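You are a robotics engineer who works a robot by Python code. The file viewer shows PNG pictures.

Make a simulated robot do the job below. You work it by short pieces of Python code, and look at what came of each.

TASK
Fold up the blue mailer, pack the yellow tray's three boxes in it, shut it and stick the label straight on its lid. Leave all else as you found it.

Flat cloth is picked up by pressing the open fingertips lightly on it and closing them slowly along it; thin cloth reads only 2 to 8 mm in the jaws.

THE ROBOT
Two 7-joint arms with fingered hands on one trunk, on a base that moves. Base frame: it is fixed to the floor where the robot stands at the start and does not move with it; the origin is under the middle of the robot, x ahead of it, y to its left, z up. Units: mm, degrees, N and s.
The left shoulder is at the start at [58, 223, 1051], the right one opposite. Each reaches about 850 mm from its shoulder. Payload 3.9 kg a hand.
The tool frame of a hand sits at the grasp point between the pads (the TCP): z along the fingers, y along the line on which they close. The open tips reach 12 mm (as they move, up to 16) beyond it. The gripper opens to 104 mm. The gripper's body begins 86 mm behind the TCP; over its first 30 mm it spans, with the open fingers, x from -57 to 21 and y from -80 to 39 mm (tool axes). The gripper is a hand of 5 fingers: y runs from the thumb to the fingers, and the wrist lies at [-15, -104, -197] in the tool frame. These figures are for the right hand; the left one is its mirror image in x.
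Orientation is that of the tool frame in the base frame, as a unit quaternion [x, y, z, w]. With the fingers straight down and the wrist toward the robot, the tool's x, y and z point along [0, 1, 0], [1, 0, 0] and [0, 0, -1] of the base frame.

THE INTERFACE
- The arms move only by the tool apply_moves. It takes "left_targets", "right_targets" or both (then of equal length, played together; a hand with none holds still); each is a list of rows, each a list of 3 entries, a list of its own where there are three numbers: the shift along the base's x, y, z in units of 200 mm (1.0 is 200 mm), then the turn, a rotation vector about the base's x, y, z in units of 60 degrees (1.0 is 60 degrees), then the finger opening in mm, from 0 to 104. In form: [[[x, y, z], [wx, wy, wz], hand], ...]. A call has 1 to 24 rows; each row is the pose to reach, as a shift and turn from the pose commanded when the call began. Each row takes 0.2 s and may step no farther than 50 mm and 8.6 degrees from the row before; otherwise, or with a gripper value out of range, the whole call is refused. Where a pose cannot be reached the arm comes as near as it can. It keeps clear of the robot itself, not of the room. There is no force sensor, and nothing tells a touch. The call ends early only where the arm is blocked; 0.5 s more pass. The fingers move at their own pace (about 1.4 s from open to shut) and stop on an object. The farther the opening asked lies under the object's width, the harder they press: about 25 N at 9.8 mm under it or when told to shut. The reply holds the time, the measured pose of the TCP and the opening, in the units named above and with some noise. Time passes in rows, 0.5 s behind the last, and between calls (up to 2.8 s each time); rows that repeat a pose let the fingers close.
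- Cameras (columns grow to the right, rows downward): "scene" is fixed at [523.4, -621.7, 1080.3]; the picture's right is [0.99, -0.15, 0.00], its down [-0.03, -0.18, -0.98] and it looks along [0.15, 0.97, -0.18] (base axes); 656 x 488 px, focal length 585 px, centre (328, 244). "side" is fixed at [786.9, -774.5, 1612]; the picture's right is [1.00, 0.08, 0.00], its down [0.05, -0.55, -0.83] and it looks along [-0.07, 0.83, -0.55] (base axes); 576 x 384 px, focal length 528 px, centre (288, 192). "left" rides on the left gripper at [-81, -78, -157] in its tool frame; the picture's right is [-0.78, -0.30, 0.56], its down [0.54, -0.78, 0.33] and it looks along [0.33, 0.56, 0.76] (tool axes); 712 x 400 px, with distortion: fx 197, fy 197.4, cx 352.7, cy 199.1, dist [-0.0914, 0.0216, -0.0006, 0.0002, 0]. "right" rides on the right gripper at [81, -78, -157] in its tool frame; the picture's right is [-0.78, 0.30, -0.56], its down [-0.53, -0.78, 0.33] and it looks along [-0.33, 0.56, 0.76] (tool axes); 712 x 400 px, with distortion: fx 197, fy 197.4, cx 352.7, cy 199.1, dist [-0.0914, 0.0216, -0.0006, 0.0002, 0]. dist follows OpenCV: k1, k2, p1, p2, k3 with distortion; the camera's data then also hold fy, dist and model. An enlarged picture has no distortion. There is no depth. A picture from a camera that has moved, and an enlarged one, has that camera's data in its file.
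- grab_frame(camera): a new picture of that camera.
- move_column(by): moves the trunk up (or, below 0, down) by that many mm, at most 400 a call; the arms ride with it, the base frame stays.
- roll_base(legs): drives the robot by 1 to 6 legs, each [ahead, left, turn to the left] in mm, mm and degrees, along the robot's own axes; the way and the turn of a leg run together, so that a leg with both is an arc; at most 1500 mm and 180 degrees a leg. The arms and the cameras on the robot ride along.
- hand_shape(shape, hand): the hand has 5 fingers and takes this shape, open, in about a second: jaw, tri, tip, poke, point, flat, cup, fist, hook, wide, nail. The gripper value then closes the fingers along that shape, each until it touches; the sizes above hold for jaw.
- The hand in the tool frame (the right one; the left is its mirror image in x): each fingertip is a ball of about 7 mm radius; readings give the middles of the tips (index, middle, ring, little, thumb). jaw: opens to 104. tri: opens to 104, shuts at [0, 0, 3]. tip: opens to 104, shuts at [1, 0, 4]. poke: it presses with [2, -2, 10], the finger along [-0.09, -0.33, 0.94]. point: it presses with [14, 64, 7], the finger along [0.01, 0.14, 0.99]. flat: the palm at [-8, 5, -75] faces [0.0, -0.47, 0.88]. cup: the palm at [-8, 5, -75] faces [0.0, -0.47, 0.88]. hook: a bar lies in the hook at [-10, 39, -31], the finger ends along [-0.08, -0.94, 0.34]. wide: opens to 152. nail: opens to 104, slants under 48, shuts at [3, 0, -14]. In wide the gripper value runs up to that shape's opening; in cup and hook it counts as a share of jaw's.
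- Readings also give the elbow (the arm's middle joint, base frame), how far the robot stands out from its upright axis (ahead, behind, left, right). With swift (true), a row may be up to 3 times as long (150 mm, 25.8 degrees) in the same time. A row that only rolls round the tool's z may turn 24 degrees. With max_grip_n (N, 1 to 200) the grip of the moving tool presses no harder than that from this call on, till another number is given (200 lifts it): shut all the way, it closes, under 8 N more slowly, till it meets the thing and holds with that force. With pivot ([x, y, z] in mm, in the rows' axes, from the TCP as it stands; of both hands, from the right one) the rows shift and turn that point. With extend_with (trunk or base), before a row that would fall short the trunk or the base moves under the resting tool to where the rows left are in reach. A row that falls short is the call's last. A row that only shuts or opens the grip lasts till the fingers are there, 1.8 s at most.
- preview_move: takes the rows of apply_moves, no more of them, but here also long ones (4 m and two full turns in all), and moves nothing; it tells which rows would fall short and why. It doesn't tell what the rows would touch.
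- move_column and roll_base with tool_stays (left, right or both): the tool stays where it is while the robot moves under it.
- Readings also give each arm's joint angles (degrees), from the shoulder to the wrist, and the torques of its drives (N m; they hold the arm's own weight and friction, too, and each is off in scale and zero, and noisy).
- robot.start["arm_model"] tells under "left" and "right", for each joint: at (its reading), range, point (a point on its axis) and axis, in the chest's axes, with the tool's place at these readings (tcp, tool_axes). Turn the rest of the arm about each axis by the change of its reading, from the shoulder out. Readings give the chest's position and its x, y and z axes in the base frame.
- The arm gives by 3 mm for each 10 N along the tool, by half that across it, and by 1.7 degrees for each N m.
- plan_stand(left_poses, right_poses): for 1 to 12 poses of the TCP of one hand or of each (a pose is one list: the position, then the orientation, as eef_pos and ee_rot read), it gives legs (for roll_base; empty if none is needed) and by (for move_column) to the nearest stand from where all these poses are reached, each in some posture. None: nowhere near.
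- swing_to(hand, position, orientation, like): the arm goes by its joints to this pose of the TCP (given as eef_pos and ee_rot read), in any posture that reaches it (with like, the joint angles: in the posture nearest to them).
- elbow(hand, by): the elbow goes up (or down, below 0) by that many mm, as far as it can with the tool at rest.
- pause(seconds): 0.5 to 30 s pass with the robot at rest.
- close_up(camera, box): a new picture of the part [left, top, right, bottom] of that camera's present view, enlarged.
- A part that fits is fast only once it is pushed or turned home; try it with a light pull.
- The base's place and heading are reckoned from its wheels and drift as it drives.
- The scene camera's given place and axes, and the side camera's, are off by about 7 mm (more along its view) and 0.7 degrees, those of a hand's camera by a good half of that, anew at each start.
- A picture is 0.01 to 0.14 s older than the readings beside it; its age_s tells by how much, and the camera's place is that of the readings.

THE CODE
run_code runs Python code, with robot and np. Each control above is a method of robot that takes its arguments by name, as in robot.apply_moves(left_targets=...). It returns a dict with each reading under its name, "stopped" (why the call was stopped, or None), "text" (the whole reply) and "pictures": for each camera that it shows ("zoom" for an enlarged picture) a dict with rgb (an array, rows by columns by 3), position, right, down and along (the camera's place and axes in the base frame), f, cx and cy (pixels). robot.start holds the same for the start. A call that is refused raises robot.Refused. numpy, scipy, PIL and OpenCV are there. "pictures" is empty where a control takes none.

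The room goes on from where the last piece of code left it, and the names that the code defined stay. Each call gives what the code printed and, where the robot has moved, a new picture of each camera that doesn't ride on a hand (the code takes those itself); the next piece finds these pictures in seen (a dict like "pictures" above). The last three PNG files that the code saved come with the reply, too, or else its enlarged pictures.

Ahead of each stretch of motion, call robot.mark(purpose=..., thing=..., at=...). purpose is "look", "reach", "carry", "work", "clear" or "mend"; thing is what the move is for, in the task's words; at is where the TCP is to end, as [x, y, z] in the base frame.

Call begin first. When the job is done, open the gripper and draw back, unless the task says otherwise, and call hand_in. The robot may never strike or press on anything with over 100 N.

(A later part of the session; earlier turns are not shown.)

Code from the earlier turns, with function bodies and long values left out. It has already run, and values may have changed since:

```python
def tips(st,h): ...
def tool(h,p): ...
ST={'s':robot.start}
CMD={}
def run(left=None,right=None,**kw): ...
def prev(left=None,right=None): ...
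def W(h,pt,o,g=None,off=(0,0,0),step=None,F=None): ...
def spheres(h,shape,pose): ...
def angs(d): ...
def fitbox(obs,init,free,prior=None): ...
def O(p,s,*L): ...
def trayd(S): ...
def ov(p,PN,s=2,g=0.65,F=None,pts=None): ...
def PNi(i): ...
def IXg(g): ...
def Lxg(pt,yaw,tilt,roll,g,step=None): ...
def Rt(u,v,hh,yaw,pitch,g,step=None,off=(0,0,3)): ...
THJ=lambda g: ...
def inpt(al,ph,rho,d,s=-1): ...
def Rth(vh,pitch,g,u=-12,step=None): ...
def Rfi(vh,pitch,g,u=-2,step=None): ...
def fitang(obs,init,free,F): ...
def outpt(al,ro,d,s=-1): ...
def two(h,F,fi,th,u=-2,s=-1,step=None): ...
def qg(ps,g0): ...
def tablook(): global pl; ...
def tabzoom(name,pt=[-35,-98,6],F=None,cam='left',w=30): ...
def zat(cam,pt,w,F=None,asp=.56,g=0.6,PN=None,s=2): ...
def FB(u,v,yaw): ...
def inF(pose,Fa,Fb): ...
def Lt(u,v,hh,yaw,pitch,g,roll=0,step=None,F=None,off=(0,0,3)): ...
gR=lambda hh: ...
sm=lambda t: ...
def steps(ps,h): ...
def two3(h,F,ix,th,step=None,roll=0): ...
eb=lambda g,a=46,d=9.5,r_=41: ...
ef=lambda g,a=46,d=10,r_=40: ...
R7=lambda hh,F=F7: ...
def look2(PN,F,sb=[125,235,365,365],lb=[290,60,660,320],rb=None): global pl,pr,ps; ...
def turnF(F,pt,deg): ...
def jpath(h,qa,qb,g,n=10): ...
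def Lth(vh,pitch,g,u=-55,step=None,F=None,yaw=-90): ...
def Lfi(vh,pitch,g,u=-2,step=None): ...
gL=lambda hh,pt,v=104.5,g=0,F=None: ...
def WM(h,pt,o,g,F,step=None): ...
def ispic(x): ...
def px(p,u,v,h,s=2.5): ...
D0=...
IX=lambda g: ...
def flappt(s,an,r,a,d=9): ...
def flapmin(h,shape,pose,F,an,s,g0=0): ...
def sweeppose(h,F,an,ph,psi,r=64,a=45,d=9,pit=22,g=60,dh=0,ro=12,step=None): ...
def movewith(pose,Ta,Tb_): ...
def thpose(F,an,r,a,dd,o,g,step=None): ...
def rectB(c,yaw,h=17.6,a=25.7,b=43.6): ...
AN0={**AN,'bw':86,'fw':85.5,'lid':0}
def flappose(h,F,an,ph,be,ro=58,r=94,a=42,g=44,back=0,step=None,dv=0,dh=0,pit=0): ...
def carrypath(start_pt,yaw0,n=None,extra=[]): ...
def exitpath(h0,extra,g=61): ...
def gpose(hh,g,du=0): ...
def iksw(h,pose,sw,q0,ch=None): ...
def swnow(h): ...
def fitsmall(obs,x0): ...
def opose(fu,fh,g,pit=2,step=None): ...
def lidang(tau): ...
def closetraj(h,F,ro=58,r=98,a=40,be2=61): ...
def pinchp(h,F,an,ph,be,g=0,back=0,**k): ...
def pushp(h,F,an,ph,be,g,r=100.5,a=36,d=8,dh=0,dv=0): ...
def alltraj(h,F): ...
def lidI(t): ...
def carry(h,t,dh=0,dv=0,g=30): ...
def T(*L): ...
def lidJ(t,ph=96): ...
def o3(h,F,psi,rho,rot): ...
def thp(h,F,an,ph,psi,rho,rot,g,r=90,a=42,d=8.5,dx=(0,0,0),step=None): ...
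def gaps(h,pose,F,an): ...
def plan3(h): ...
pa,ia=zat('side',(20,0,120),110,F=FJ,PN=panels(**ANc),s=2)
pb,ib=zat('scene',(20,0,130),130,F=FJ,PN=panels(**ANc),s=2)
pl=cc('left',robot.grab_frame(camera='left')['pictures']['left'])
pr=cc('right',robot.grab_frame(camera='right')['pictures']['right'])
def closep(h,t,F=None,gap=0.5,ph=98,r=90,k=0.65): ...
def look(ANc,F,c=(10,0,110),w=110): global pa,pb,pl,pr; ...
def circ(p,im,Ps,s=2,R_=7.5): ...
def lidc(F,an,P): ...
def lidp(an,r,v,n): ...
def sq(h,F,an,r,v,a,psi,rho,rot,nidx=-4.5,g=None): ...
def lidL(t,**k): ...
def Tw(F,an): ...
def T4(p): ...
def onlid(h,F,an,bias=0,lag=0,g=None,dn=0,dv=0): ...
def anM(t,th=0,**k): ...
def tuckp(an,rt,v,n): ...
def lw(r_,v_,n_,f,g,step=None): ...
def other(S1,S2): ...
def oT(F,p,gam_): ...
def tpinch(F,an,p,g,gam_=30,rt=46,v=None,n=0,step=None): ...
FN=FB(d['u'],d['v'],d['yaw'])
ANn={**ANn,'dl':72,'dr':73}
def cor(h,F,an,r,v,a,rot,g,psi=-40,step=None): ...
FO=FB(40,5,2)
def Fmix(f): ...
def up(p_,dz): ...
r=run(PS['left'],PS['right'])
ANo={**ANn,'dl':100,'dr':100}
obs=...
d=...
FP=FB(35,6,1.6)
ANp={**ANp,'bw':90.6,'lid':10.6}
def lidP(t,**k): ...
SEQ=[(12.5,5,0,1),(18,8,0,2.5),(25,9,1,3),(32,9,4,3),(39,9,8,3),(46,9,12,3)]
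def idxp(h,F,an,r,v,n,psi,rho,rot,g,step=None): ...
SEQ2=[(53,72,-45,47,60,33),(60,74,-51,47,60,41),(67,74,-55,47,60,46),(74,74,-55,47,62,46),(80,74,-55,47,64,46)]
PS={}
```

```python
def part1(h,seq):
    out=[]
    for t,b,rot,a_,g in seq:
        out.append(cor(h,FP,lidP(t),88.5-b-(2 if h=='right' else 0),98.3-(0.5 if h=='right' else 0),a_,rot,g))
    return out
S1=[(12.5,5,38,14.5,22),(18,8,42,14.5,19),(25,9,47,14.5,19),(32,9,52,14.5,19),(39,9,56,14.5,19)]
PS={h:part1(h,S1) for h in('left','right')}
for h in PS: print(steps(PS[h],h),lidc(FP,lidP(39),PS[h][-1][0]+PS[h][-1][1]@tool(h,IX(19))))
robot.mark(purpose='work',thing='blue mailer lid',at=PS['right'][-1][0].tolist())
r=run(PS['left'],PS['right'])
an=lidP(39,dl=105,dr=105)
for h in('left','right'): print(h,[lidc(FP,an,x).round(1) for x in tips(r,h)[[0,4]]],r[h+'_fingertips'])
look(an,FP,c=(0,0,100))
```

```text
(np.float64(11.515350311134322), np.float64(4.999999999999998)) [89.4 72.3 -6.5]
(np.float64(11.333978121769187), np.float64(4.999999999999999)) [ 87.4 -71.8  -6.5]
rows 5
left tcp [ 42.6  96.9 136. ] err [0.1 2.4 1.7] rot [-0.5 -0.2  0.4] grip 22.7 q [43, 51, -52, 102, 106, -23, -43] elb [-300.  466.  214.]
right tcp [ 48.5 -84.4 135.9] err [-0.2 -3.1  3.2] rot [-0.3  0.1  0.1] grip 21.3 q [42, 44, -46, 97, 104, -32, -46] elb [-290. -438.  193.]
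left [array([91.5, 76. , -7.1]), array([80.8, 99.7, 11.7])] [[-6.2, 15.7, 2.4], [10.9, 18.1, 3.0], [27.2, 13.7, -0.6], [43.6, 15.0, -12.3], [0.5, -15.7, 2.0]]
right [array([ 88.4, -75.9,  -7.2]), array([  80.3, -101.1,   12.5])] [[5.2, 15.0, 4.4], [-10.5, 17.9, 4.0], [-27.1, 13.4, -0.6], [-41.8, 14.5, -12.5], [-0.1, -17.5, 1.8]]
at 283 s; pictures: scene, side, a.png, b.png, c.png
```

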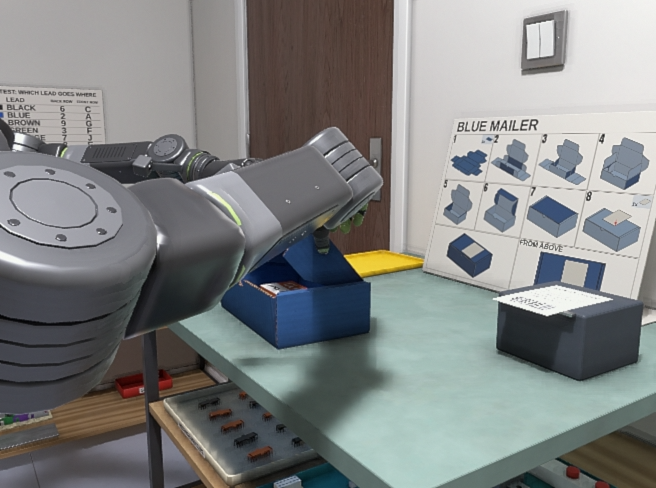

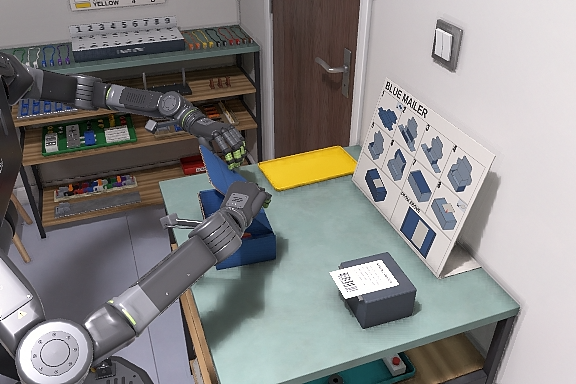

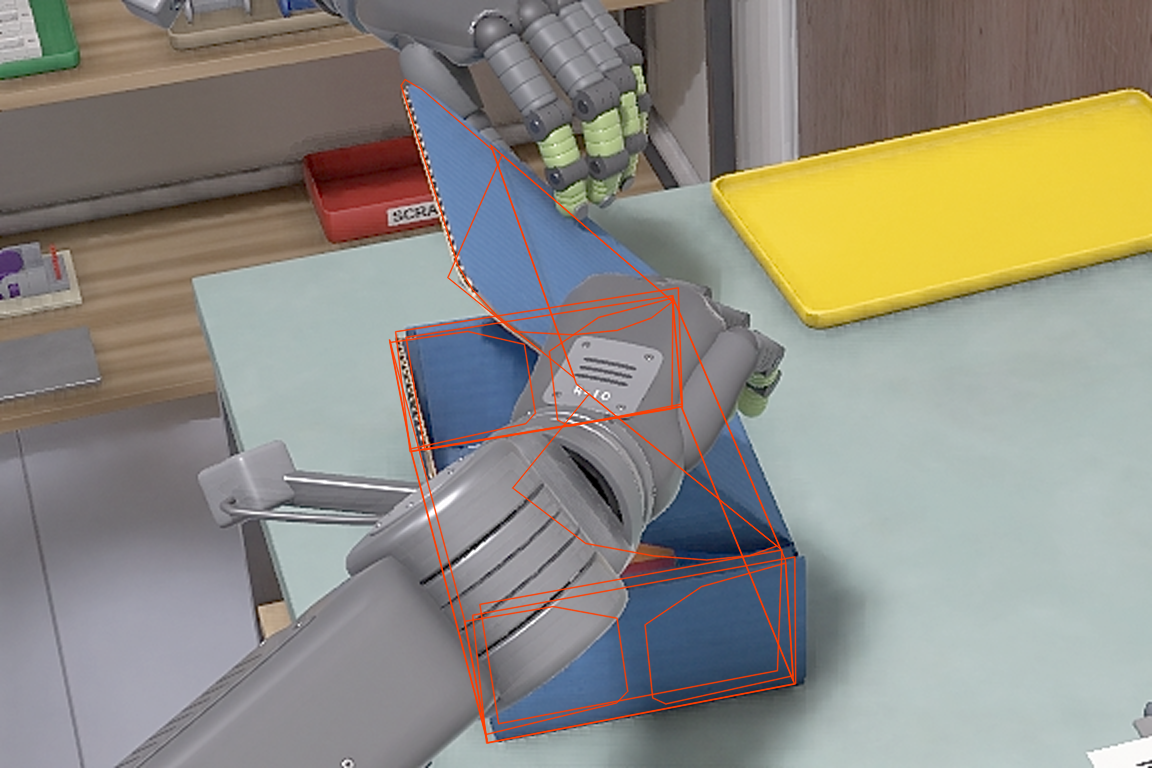

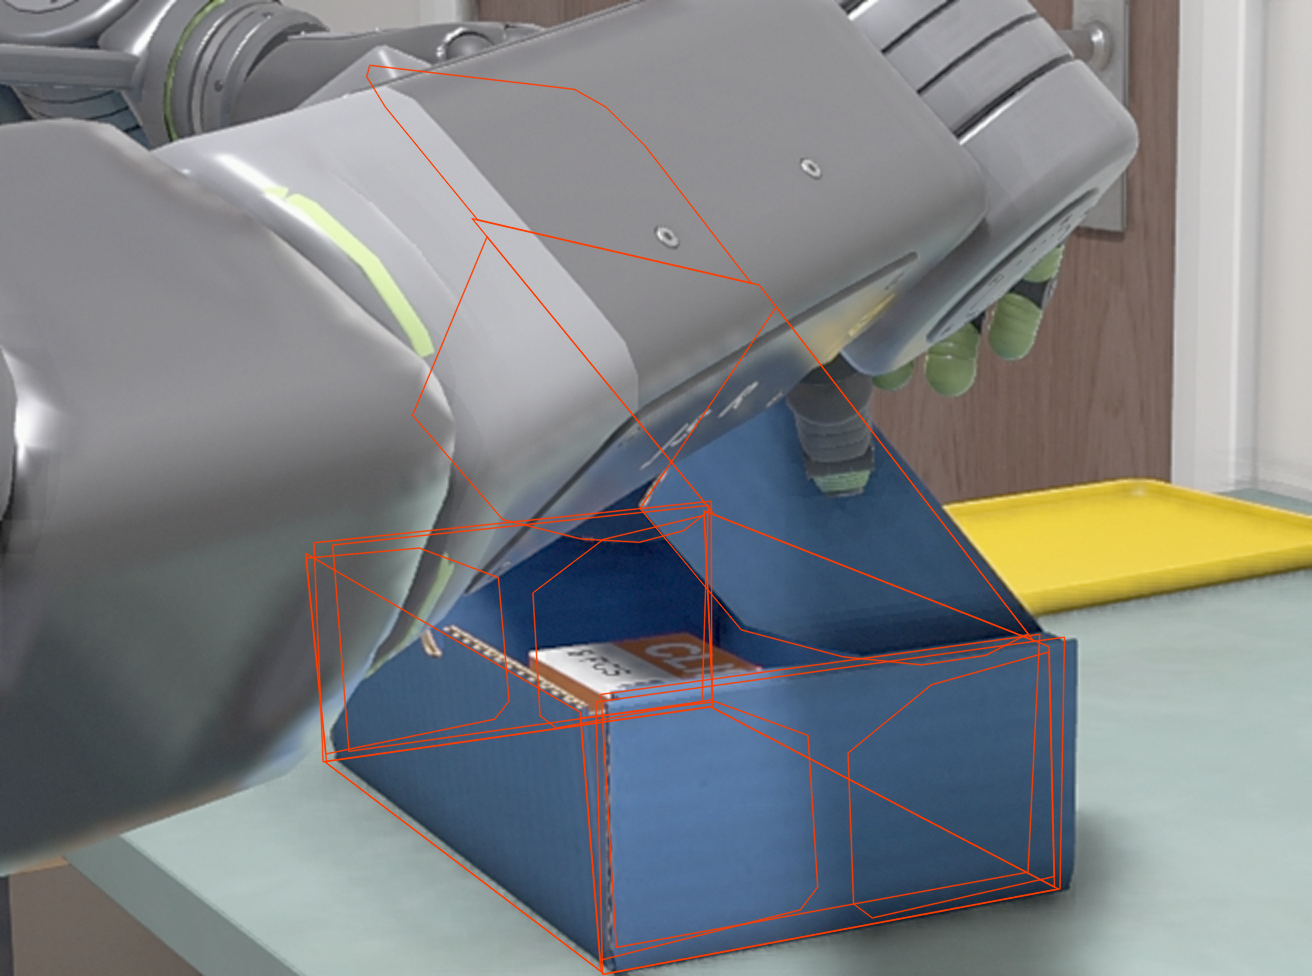

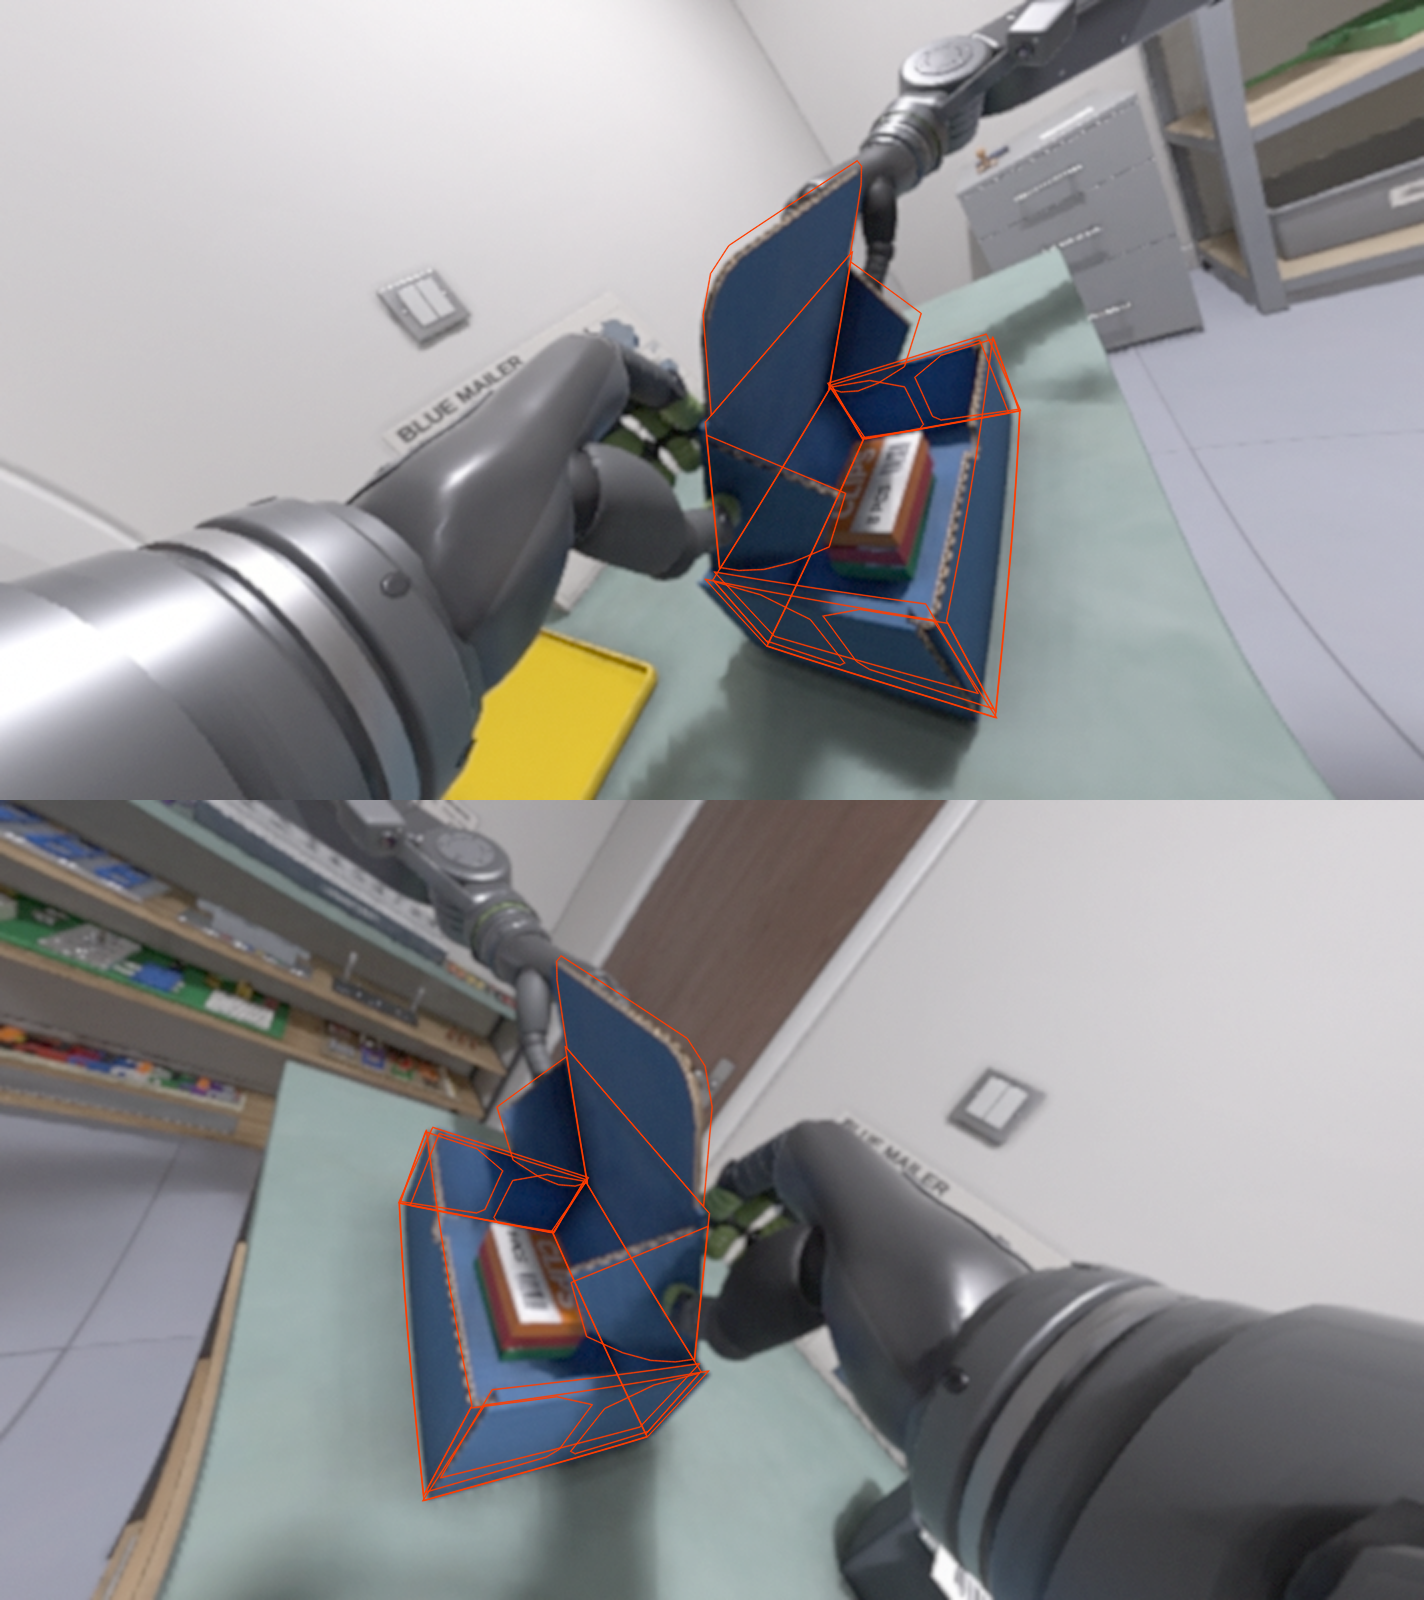

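```python
FQ=FB(39,6.4,1.6)
def anQ(t,th=0,**k): return {**AN0,'fw':85.8,'bw':92.2,'lid':t-2.2,'tuck':th,'dl':88,'dr':88,**k}
PS={}
for h in('left','right'):
    th_=lidc(FQ,anQ(41),CMD[h][0]+CMD[h][1]@tool(h,THJ(19))); ix=lidc(FQ,anQ(41),CMD[h][0]+CMD[h][1]@tool(h,IX(19))); print(h,th_,ix)
    a=[cor(h,FQ,anQ(t),th_[0]+dr,abs(th_[1])+dv,14.5,rot,19) for t,dr,dv,rot in((48,0.5,0.5,59),(55,1.5,2,61))]
    b=[idxp(h,FQ,anQ(t),ix[0]-1,v_,-7.5,psi,47,rot,g) for t,v_,psi,rot,g in((61,77,-46,61,28),(67,77,-52,61,38),(74,76,-55,62,44),(80,76,-55,64,44))]
    PS[h]=a+b; print(steps(PS[h],h))
    for p_,t in zip(PS[h],(48,55,61,67,74,80)):
        S=spheres(h,'jaw',p_)
        if h=='left': print(t,[lidc(FQ,anQ(t),S[k][-1,:3]).round(0) for k in('thumb','index')],FQ.l(S['thumb'][-1,:3]).round(0),gaps(h,p_,FQ,anQ(t)))
robot.mark(purpose='work',thing='blue mailer lid',at=PS['right'][-1][0].tolist())
r=run(PS['left'],PS['right'])
an=anQ(80)
for h in('left','right'): print(h,[lidc(FQ,an,x).round(1) for x in tips(r,h)[[0,1,4]]],r[h+'_fingertips'])
look(an,FQ,c=(-10,0,80))
```

```text
left [82.6 98.  14.7] [91.8 72.  -6.5]
(np.float64(13.4537828812882), np.float64(6.000000000000003))
48 [array([83., 99., 15.]), array([90., 72., -8.])] [ -7.  99. 114.] {'index': 'lid:-0.8', 'middle': 'lid:8.9', 'ring': 'lid:19.6', 'thumb': 'dustl:-8.0'}
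55 [array([ 84., 100.,  15.]), array([90., 73., -8.])] [-13. 100. 105.] {'index': 'lid:-0.2', 'middle': 'lid:8.5', 'ring': 'lid:18.4', 'thumb': 'dustl:-6.5'}
61 [array([ 87., 112.,  19.]), array([91., 76., -8.])] [-21. 112.  95.] {'index': 'lid:-0.8', 'middle': 'lid:7.5', 'ring': 'lid:17.5', 'thumb': 'dustl:5.1'}
67 [array([ 90., 122.,  21.]), array([91., 77., -8.])] [-27. 122.  85.] {'index': 'lid:-0.9', 'middle': 'lid:6.9', 'ring': 'lid:16.6', 'thumb': 'outl:11.2'}
74 [array([ 94., 128.,  22.]), array([91., 76., -8.])] [-32. 128.  73.] {'index': 'lid:-0.9', 'middle': 'lid:5.8', 'ring': 'lid:14.7', 'thumb': 'outl:11.6'}
80 [array([ 96., 128.,  22.]), array([91., 76., -8.])] [-34. 128.  64.] {'index': 'lid:-0.9', 'middle': 'lid:4.8', 'ring': 'lid:12.8', 'thumb': 'outl:11.6'}
right [ 80.6 -98.1  14.8] [ 89.8 -72.1  -6.5]
(np.float64(13.237663491831235), np.float64(6.000000000000005))
rows 6
left tcp [ 10.3 109.5  81.8] err [1.  0.  0.8] rot [ 0.1 -0.   0.2] grip 44.6 q [40, 53, -53, 104, 101, -27, -55] elb [-311.  472.  212.]
right tcp [  15.7 -100.7   81. ] err [-1.3 -2.6  0.3] rot [-0.1  0.2 -0.2] grip 42.5 q [39, 47, -49, 100, 101, -34, -59] elb [-308. -452.  191.]
left [array([ 88.9,  72.4, -10.8]), array([ 75.3,  83.5, -12.9]), array([ 94.2, 126.5,  20.5])] [[-5.8, 33.7, 3.6], [10.9, 28.0, 4.1], [27.1, 29.0, 0.3], [42.9, 31.0, -11.9], [0.4, -28.7, 2.4]]
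right [array([ 88.6, -74.8,  -9.7]), array([ 75.7, -86.2, -12.2]), array([  93.8, -129.1,   21.1])] [[5.5, 33.8, 4.1], [-10.9, 27.9, 3.8], [-27.2, 30.2, -0.1], [-42.8, 30.9, -12.1], [-1.1, -28.5, 2.5]]
at 285 s; pictures: scene, side, a.png, b.png, c.png
```

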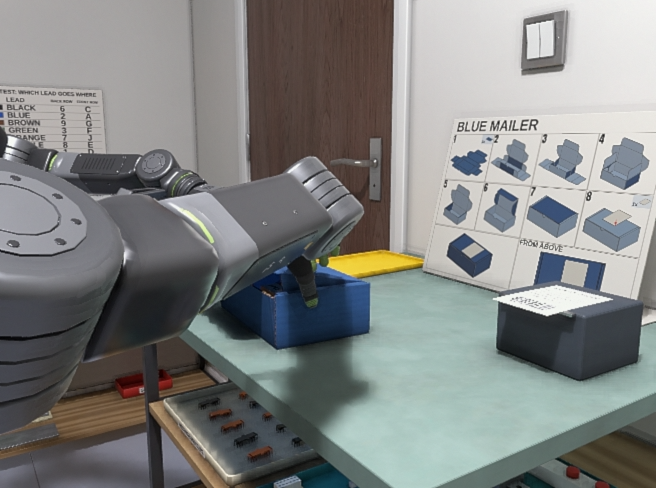

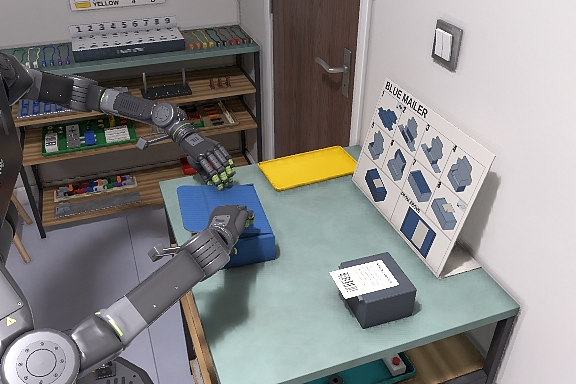

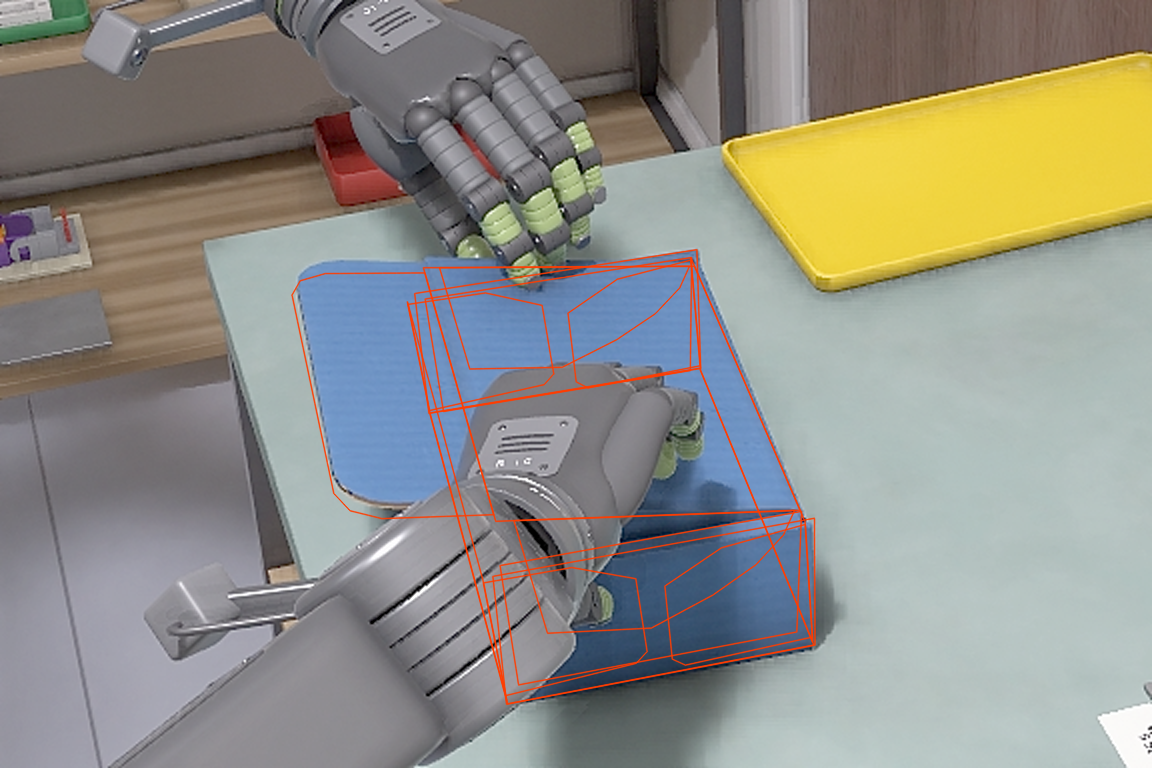

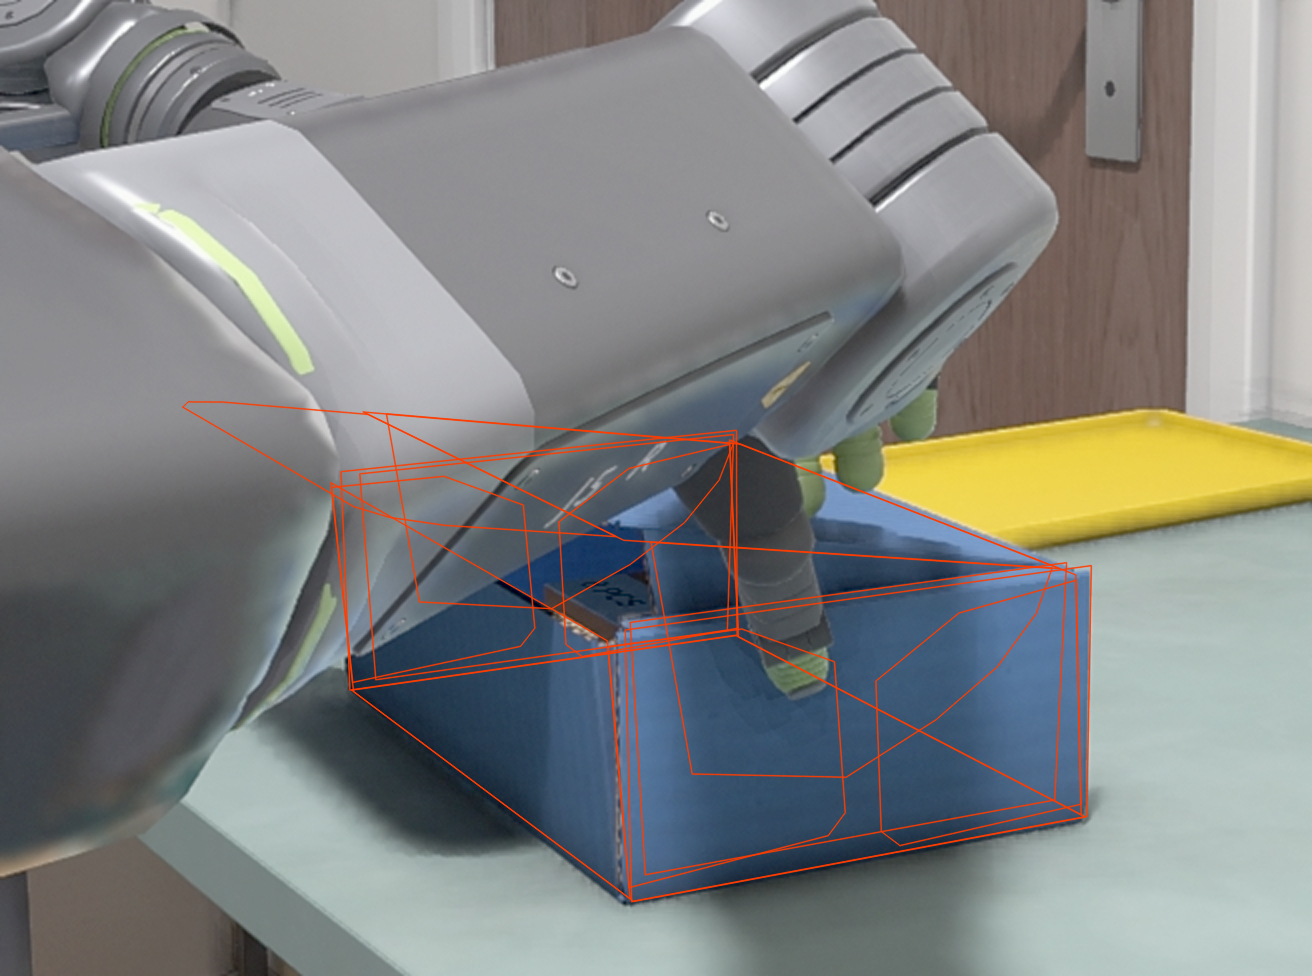

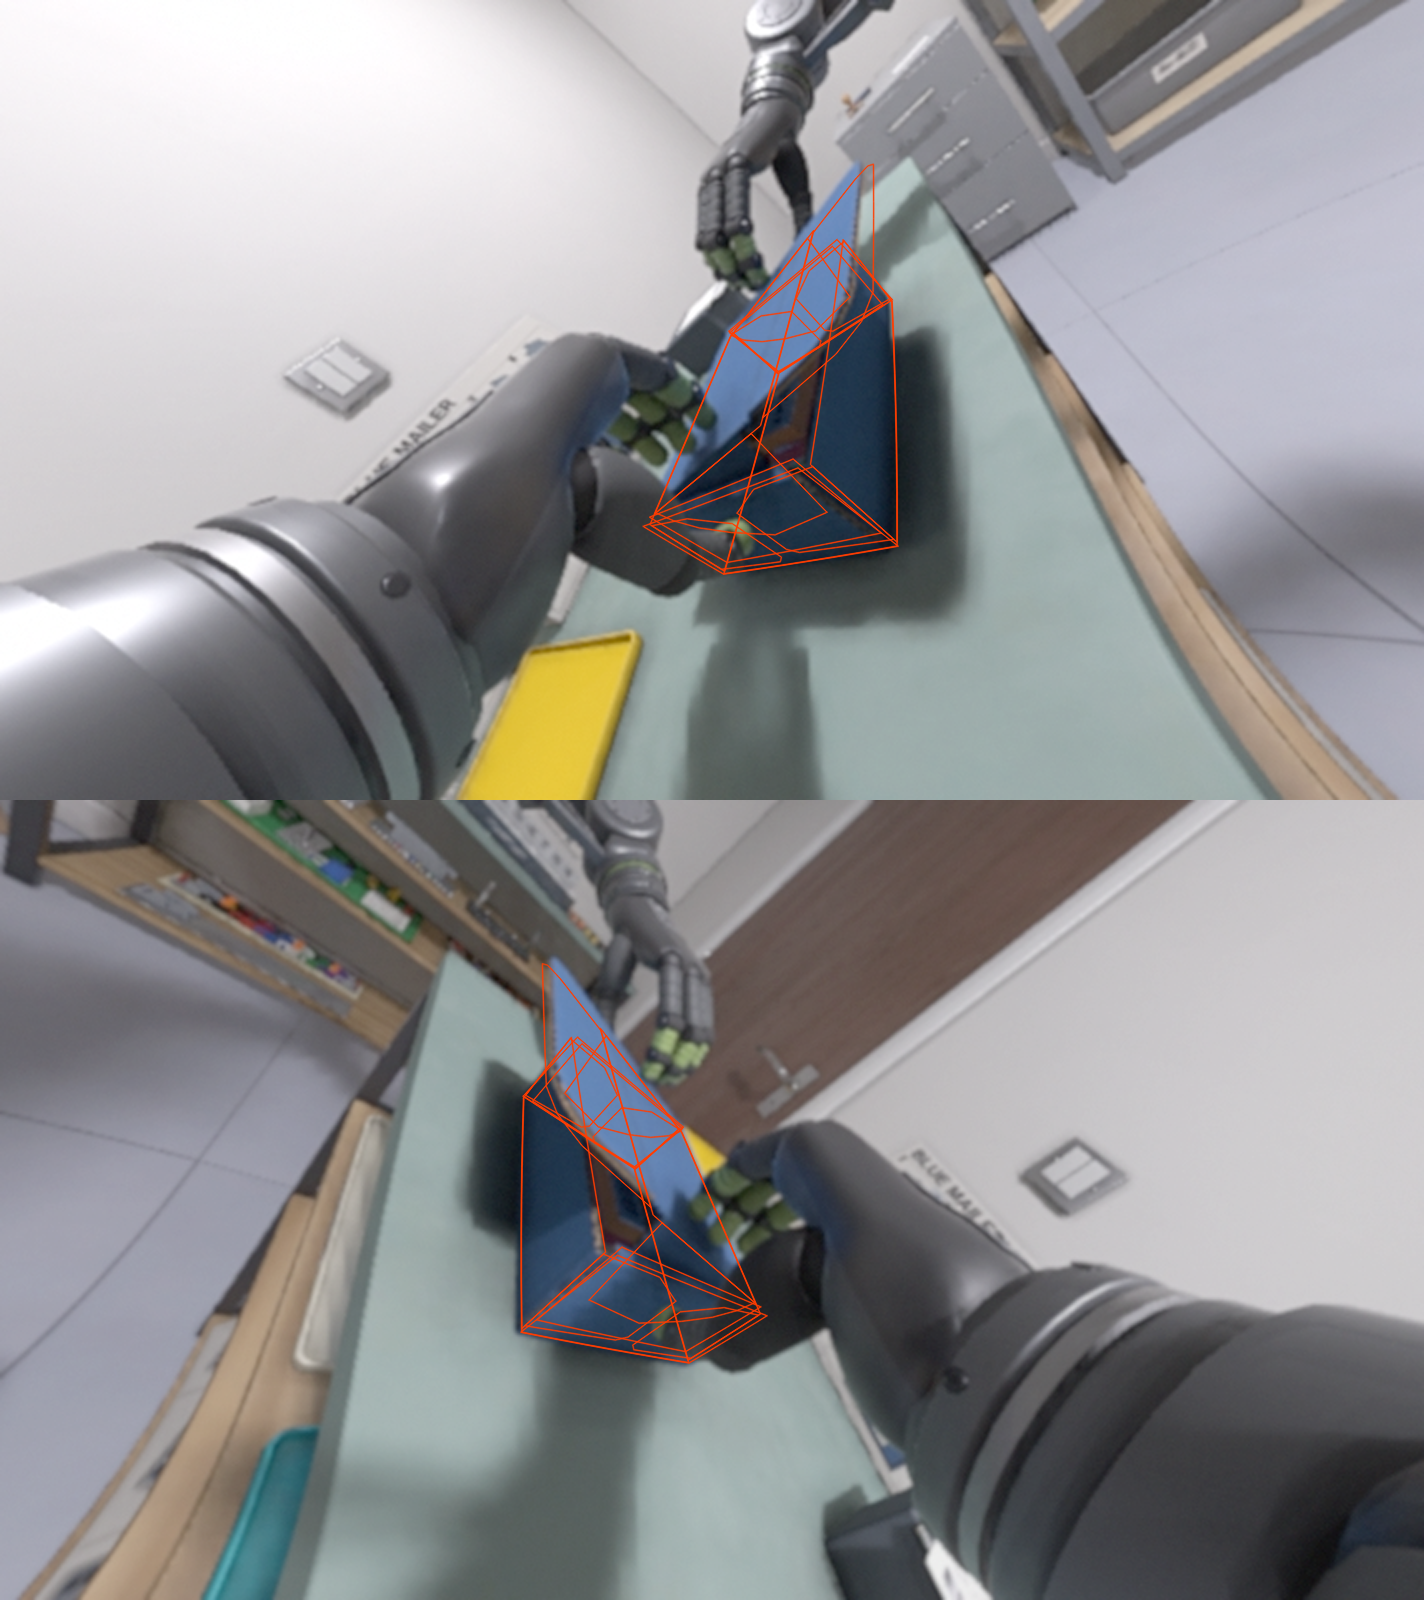

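```python
PS={}
for h in('left','right'):
    r0=lidc(FQ,anQ(80),CMD[h][0]+CMD[h][1]@tool(h,IX(44)))[0]
    if h=='left': seq=[(73,0,76,-55,47,63),(64,0,76,-56,45,61),(54,0,76,-58,42,58),(44,-2,76,-61,38,55),(33,-10,76,-65,33,52)]
    else: seq=[(73,0,76,-55,47,64),(64,0,76,-55,47,64),(54,1,78,-53,47,64),(44,4,84,-49,47,64),(35,10,96,-43,47,64)]
    PS[h]=[idxp(h,FQ,anQ(t),r0+dr,v_,-8.5,psi,rho,rot,44) for t,dr,v_,psi,rho,rot in seq]
    print(h,steps(PS[h],h),[gaps(h,p_,FQ,anQ(max(x[0],42))) for p_,x in zip(PS[h],seq)][2:])
robot.mark(purpose='clear',thing='blue mailer lid',at=PS['right'][-1][0].tolist())
r=run(PS['left'],PS['right'])
look(anQ(48),FQ,c=(-10,0,105))
```

```text
left (np.float64(19.738106446460044), np.float64(4.821762494185965)) [{'index': 'lid:0.1', 'middle': 'lid:11.6', 'ring': 'lid:24.6', 'thumb': 'dustl:22.5'}, {'index': 'lid:0.1', 'middle': 'lid:13.6', 'thumb': 'dustl:24.1'}, {'index': 'lid:12.6'}]
right (np.float64(16.682863224587976), np.float64(6.000000000000005)) [{'index': 'lid:0.1', 'middle': 'lid:11.4', 'ring': 'lid:24.1', 'thumb': 'dustr:21.7'}, {'index': 'lid:0.2', 'middle': 'lid:12.7'}, {'index': 'lid:12.2', 'middle': 'dustr:24.9'}]
rows 5
left tcp [ 62.1 113.3 137.8] err [2.1 0.8 1.5] rot [-0.4 -0.1  0. ] grip 44.5 q [58, 48, -60, 100, 86, -40, -37] elb [-256.  453.  252.]
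right tcp [  50.7 -115.7  140.3] err [-0.8 -1.5  1.6] rot [-0.4 -0.  -0. ] grip 43.6 q [38, 46, -40, 97, 110, -34, -61] elb [-308. -451.  186.]
at 286 s; pictures: scene, side, a.png, b.png, c.png
```

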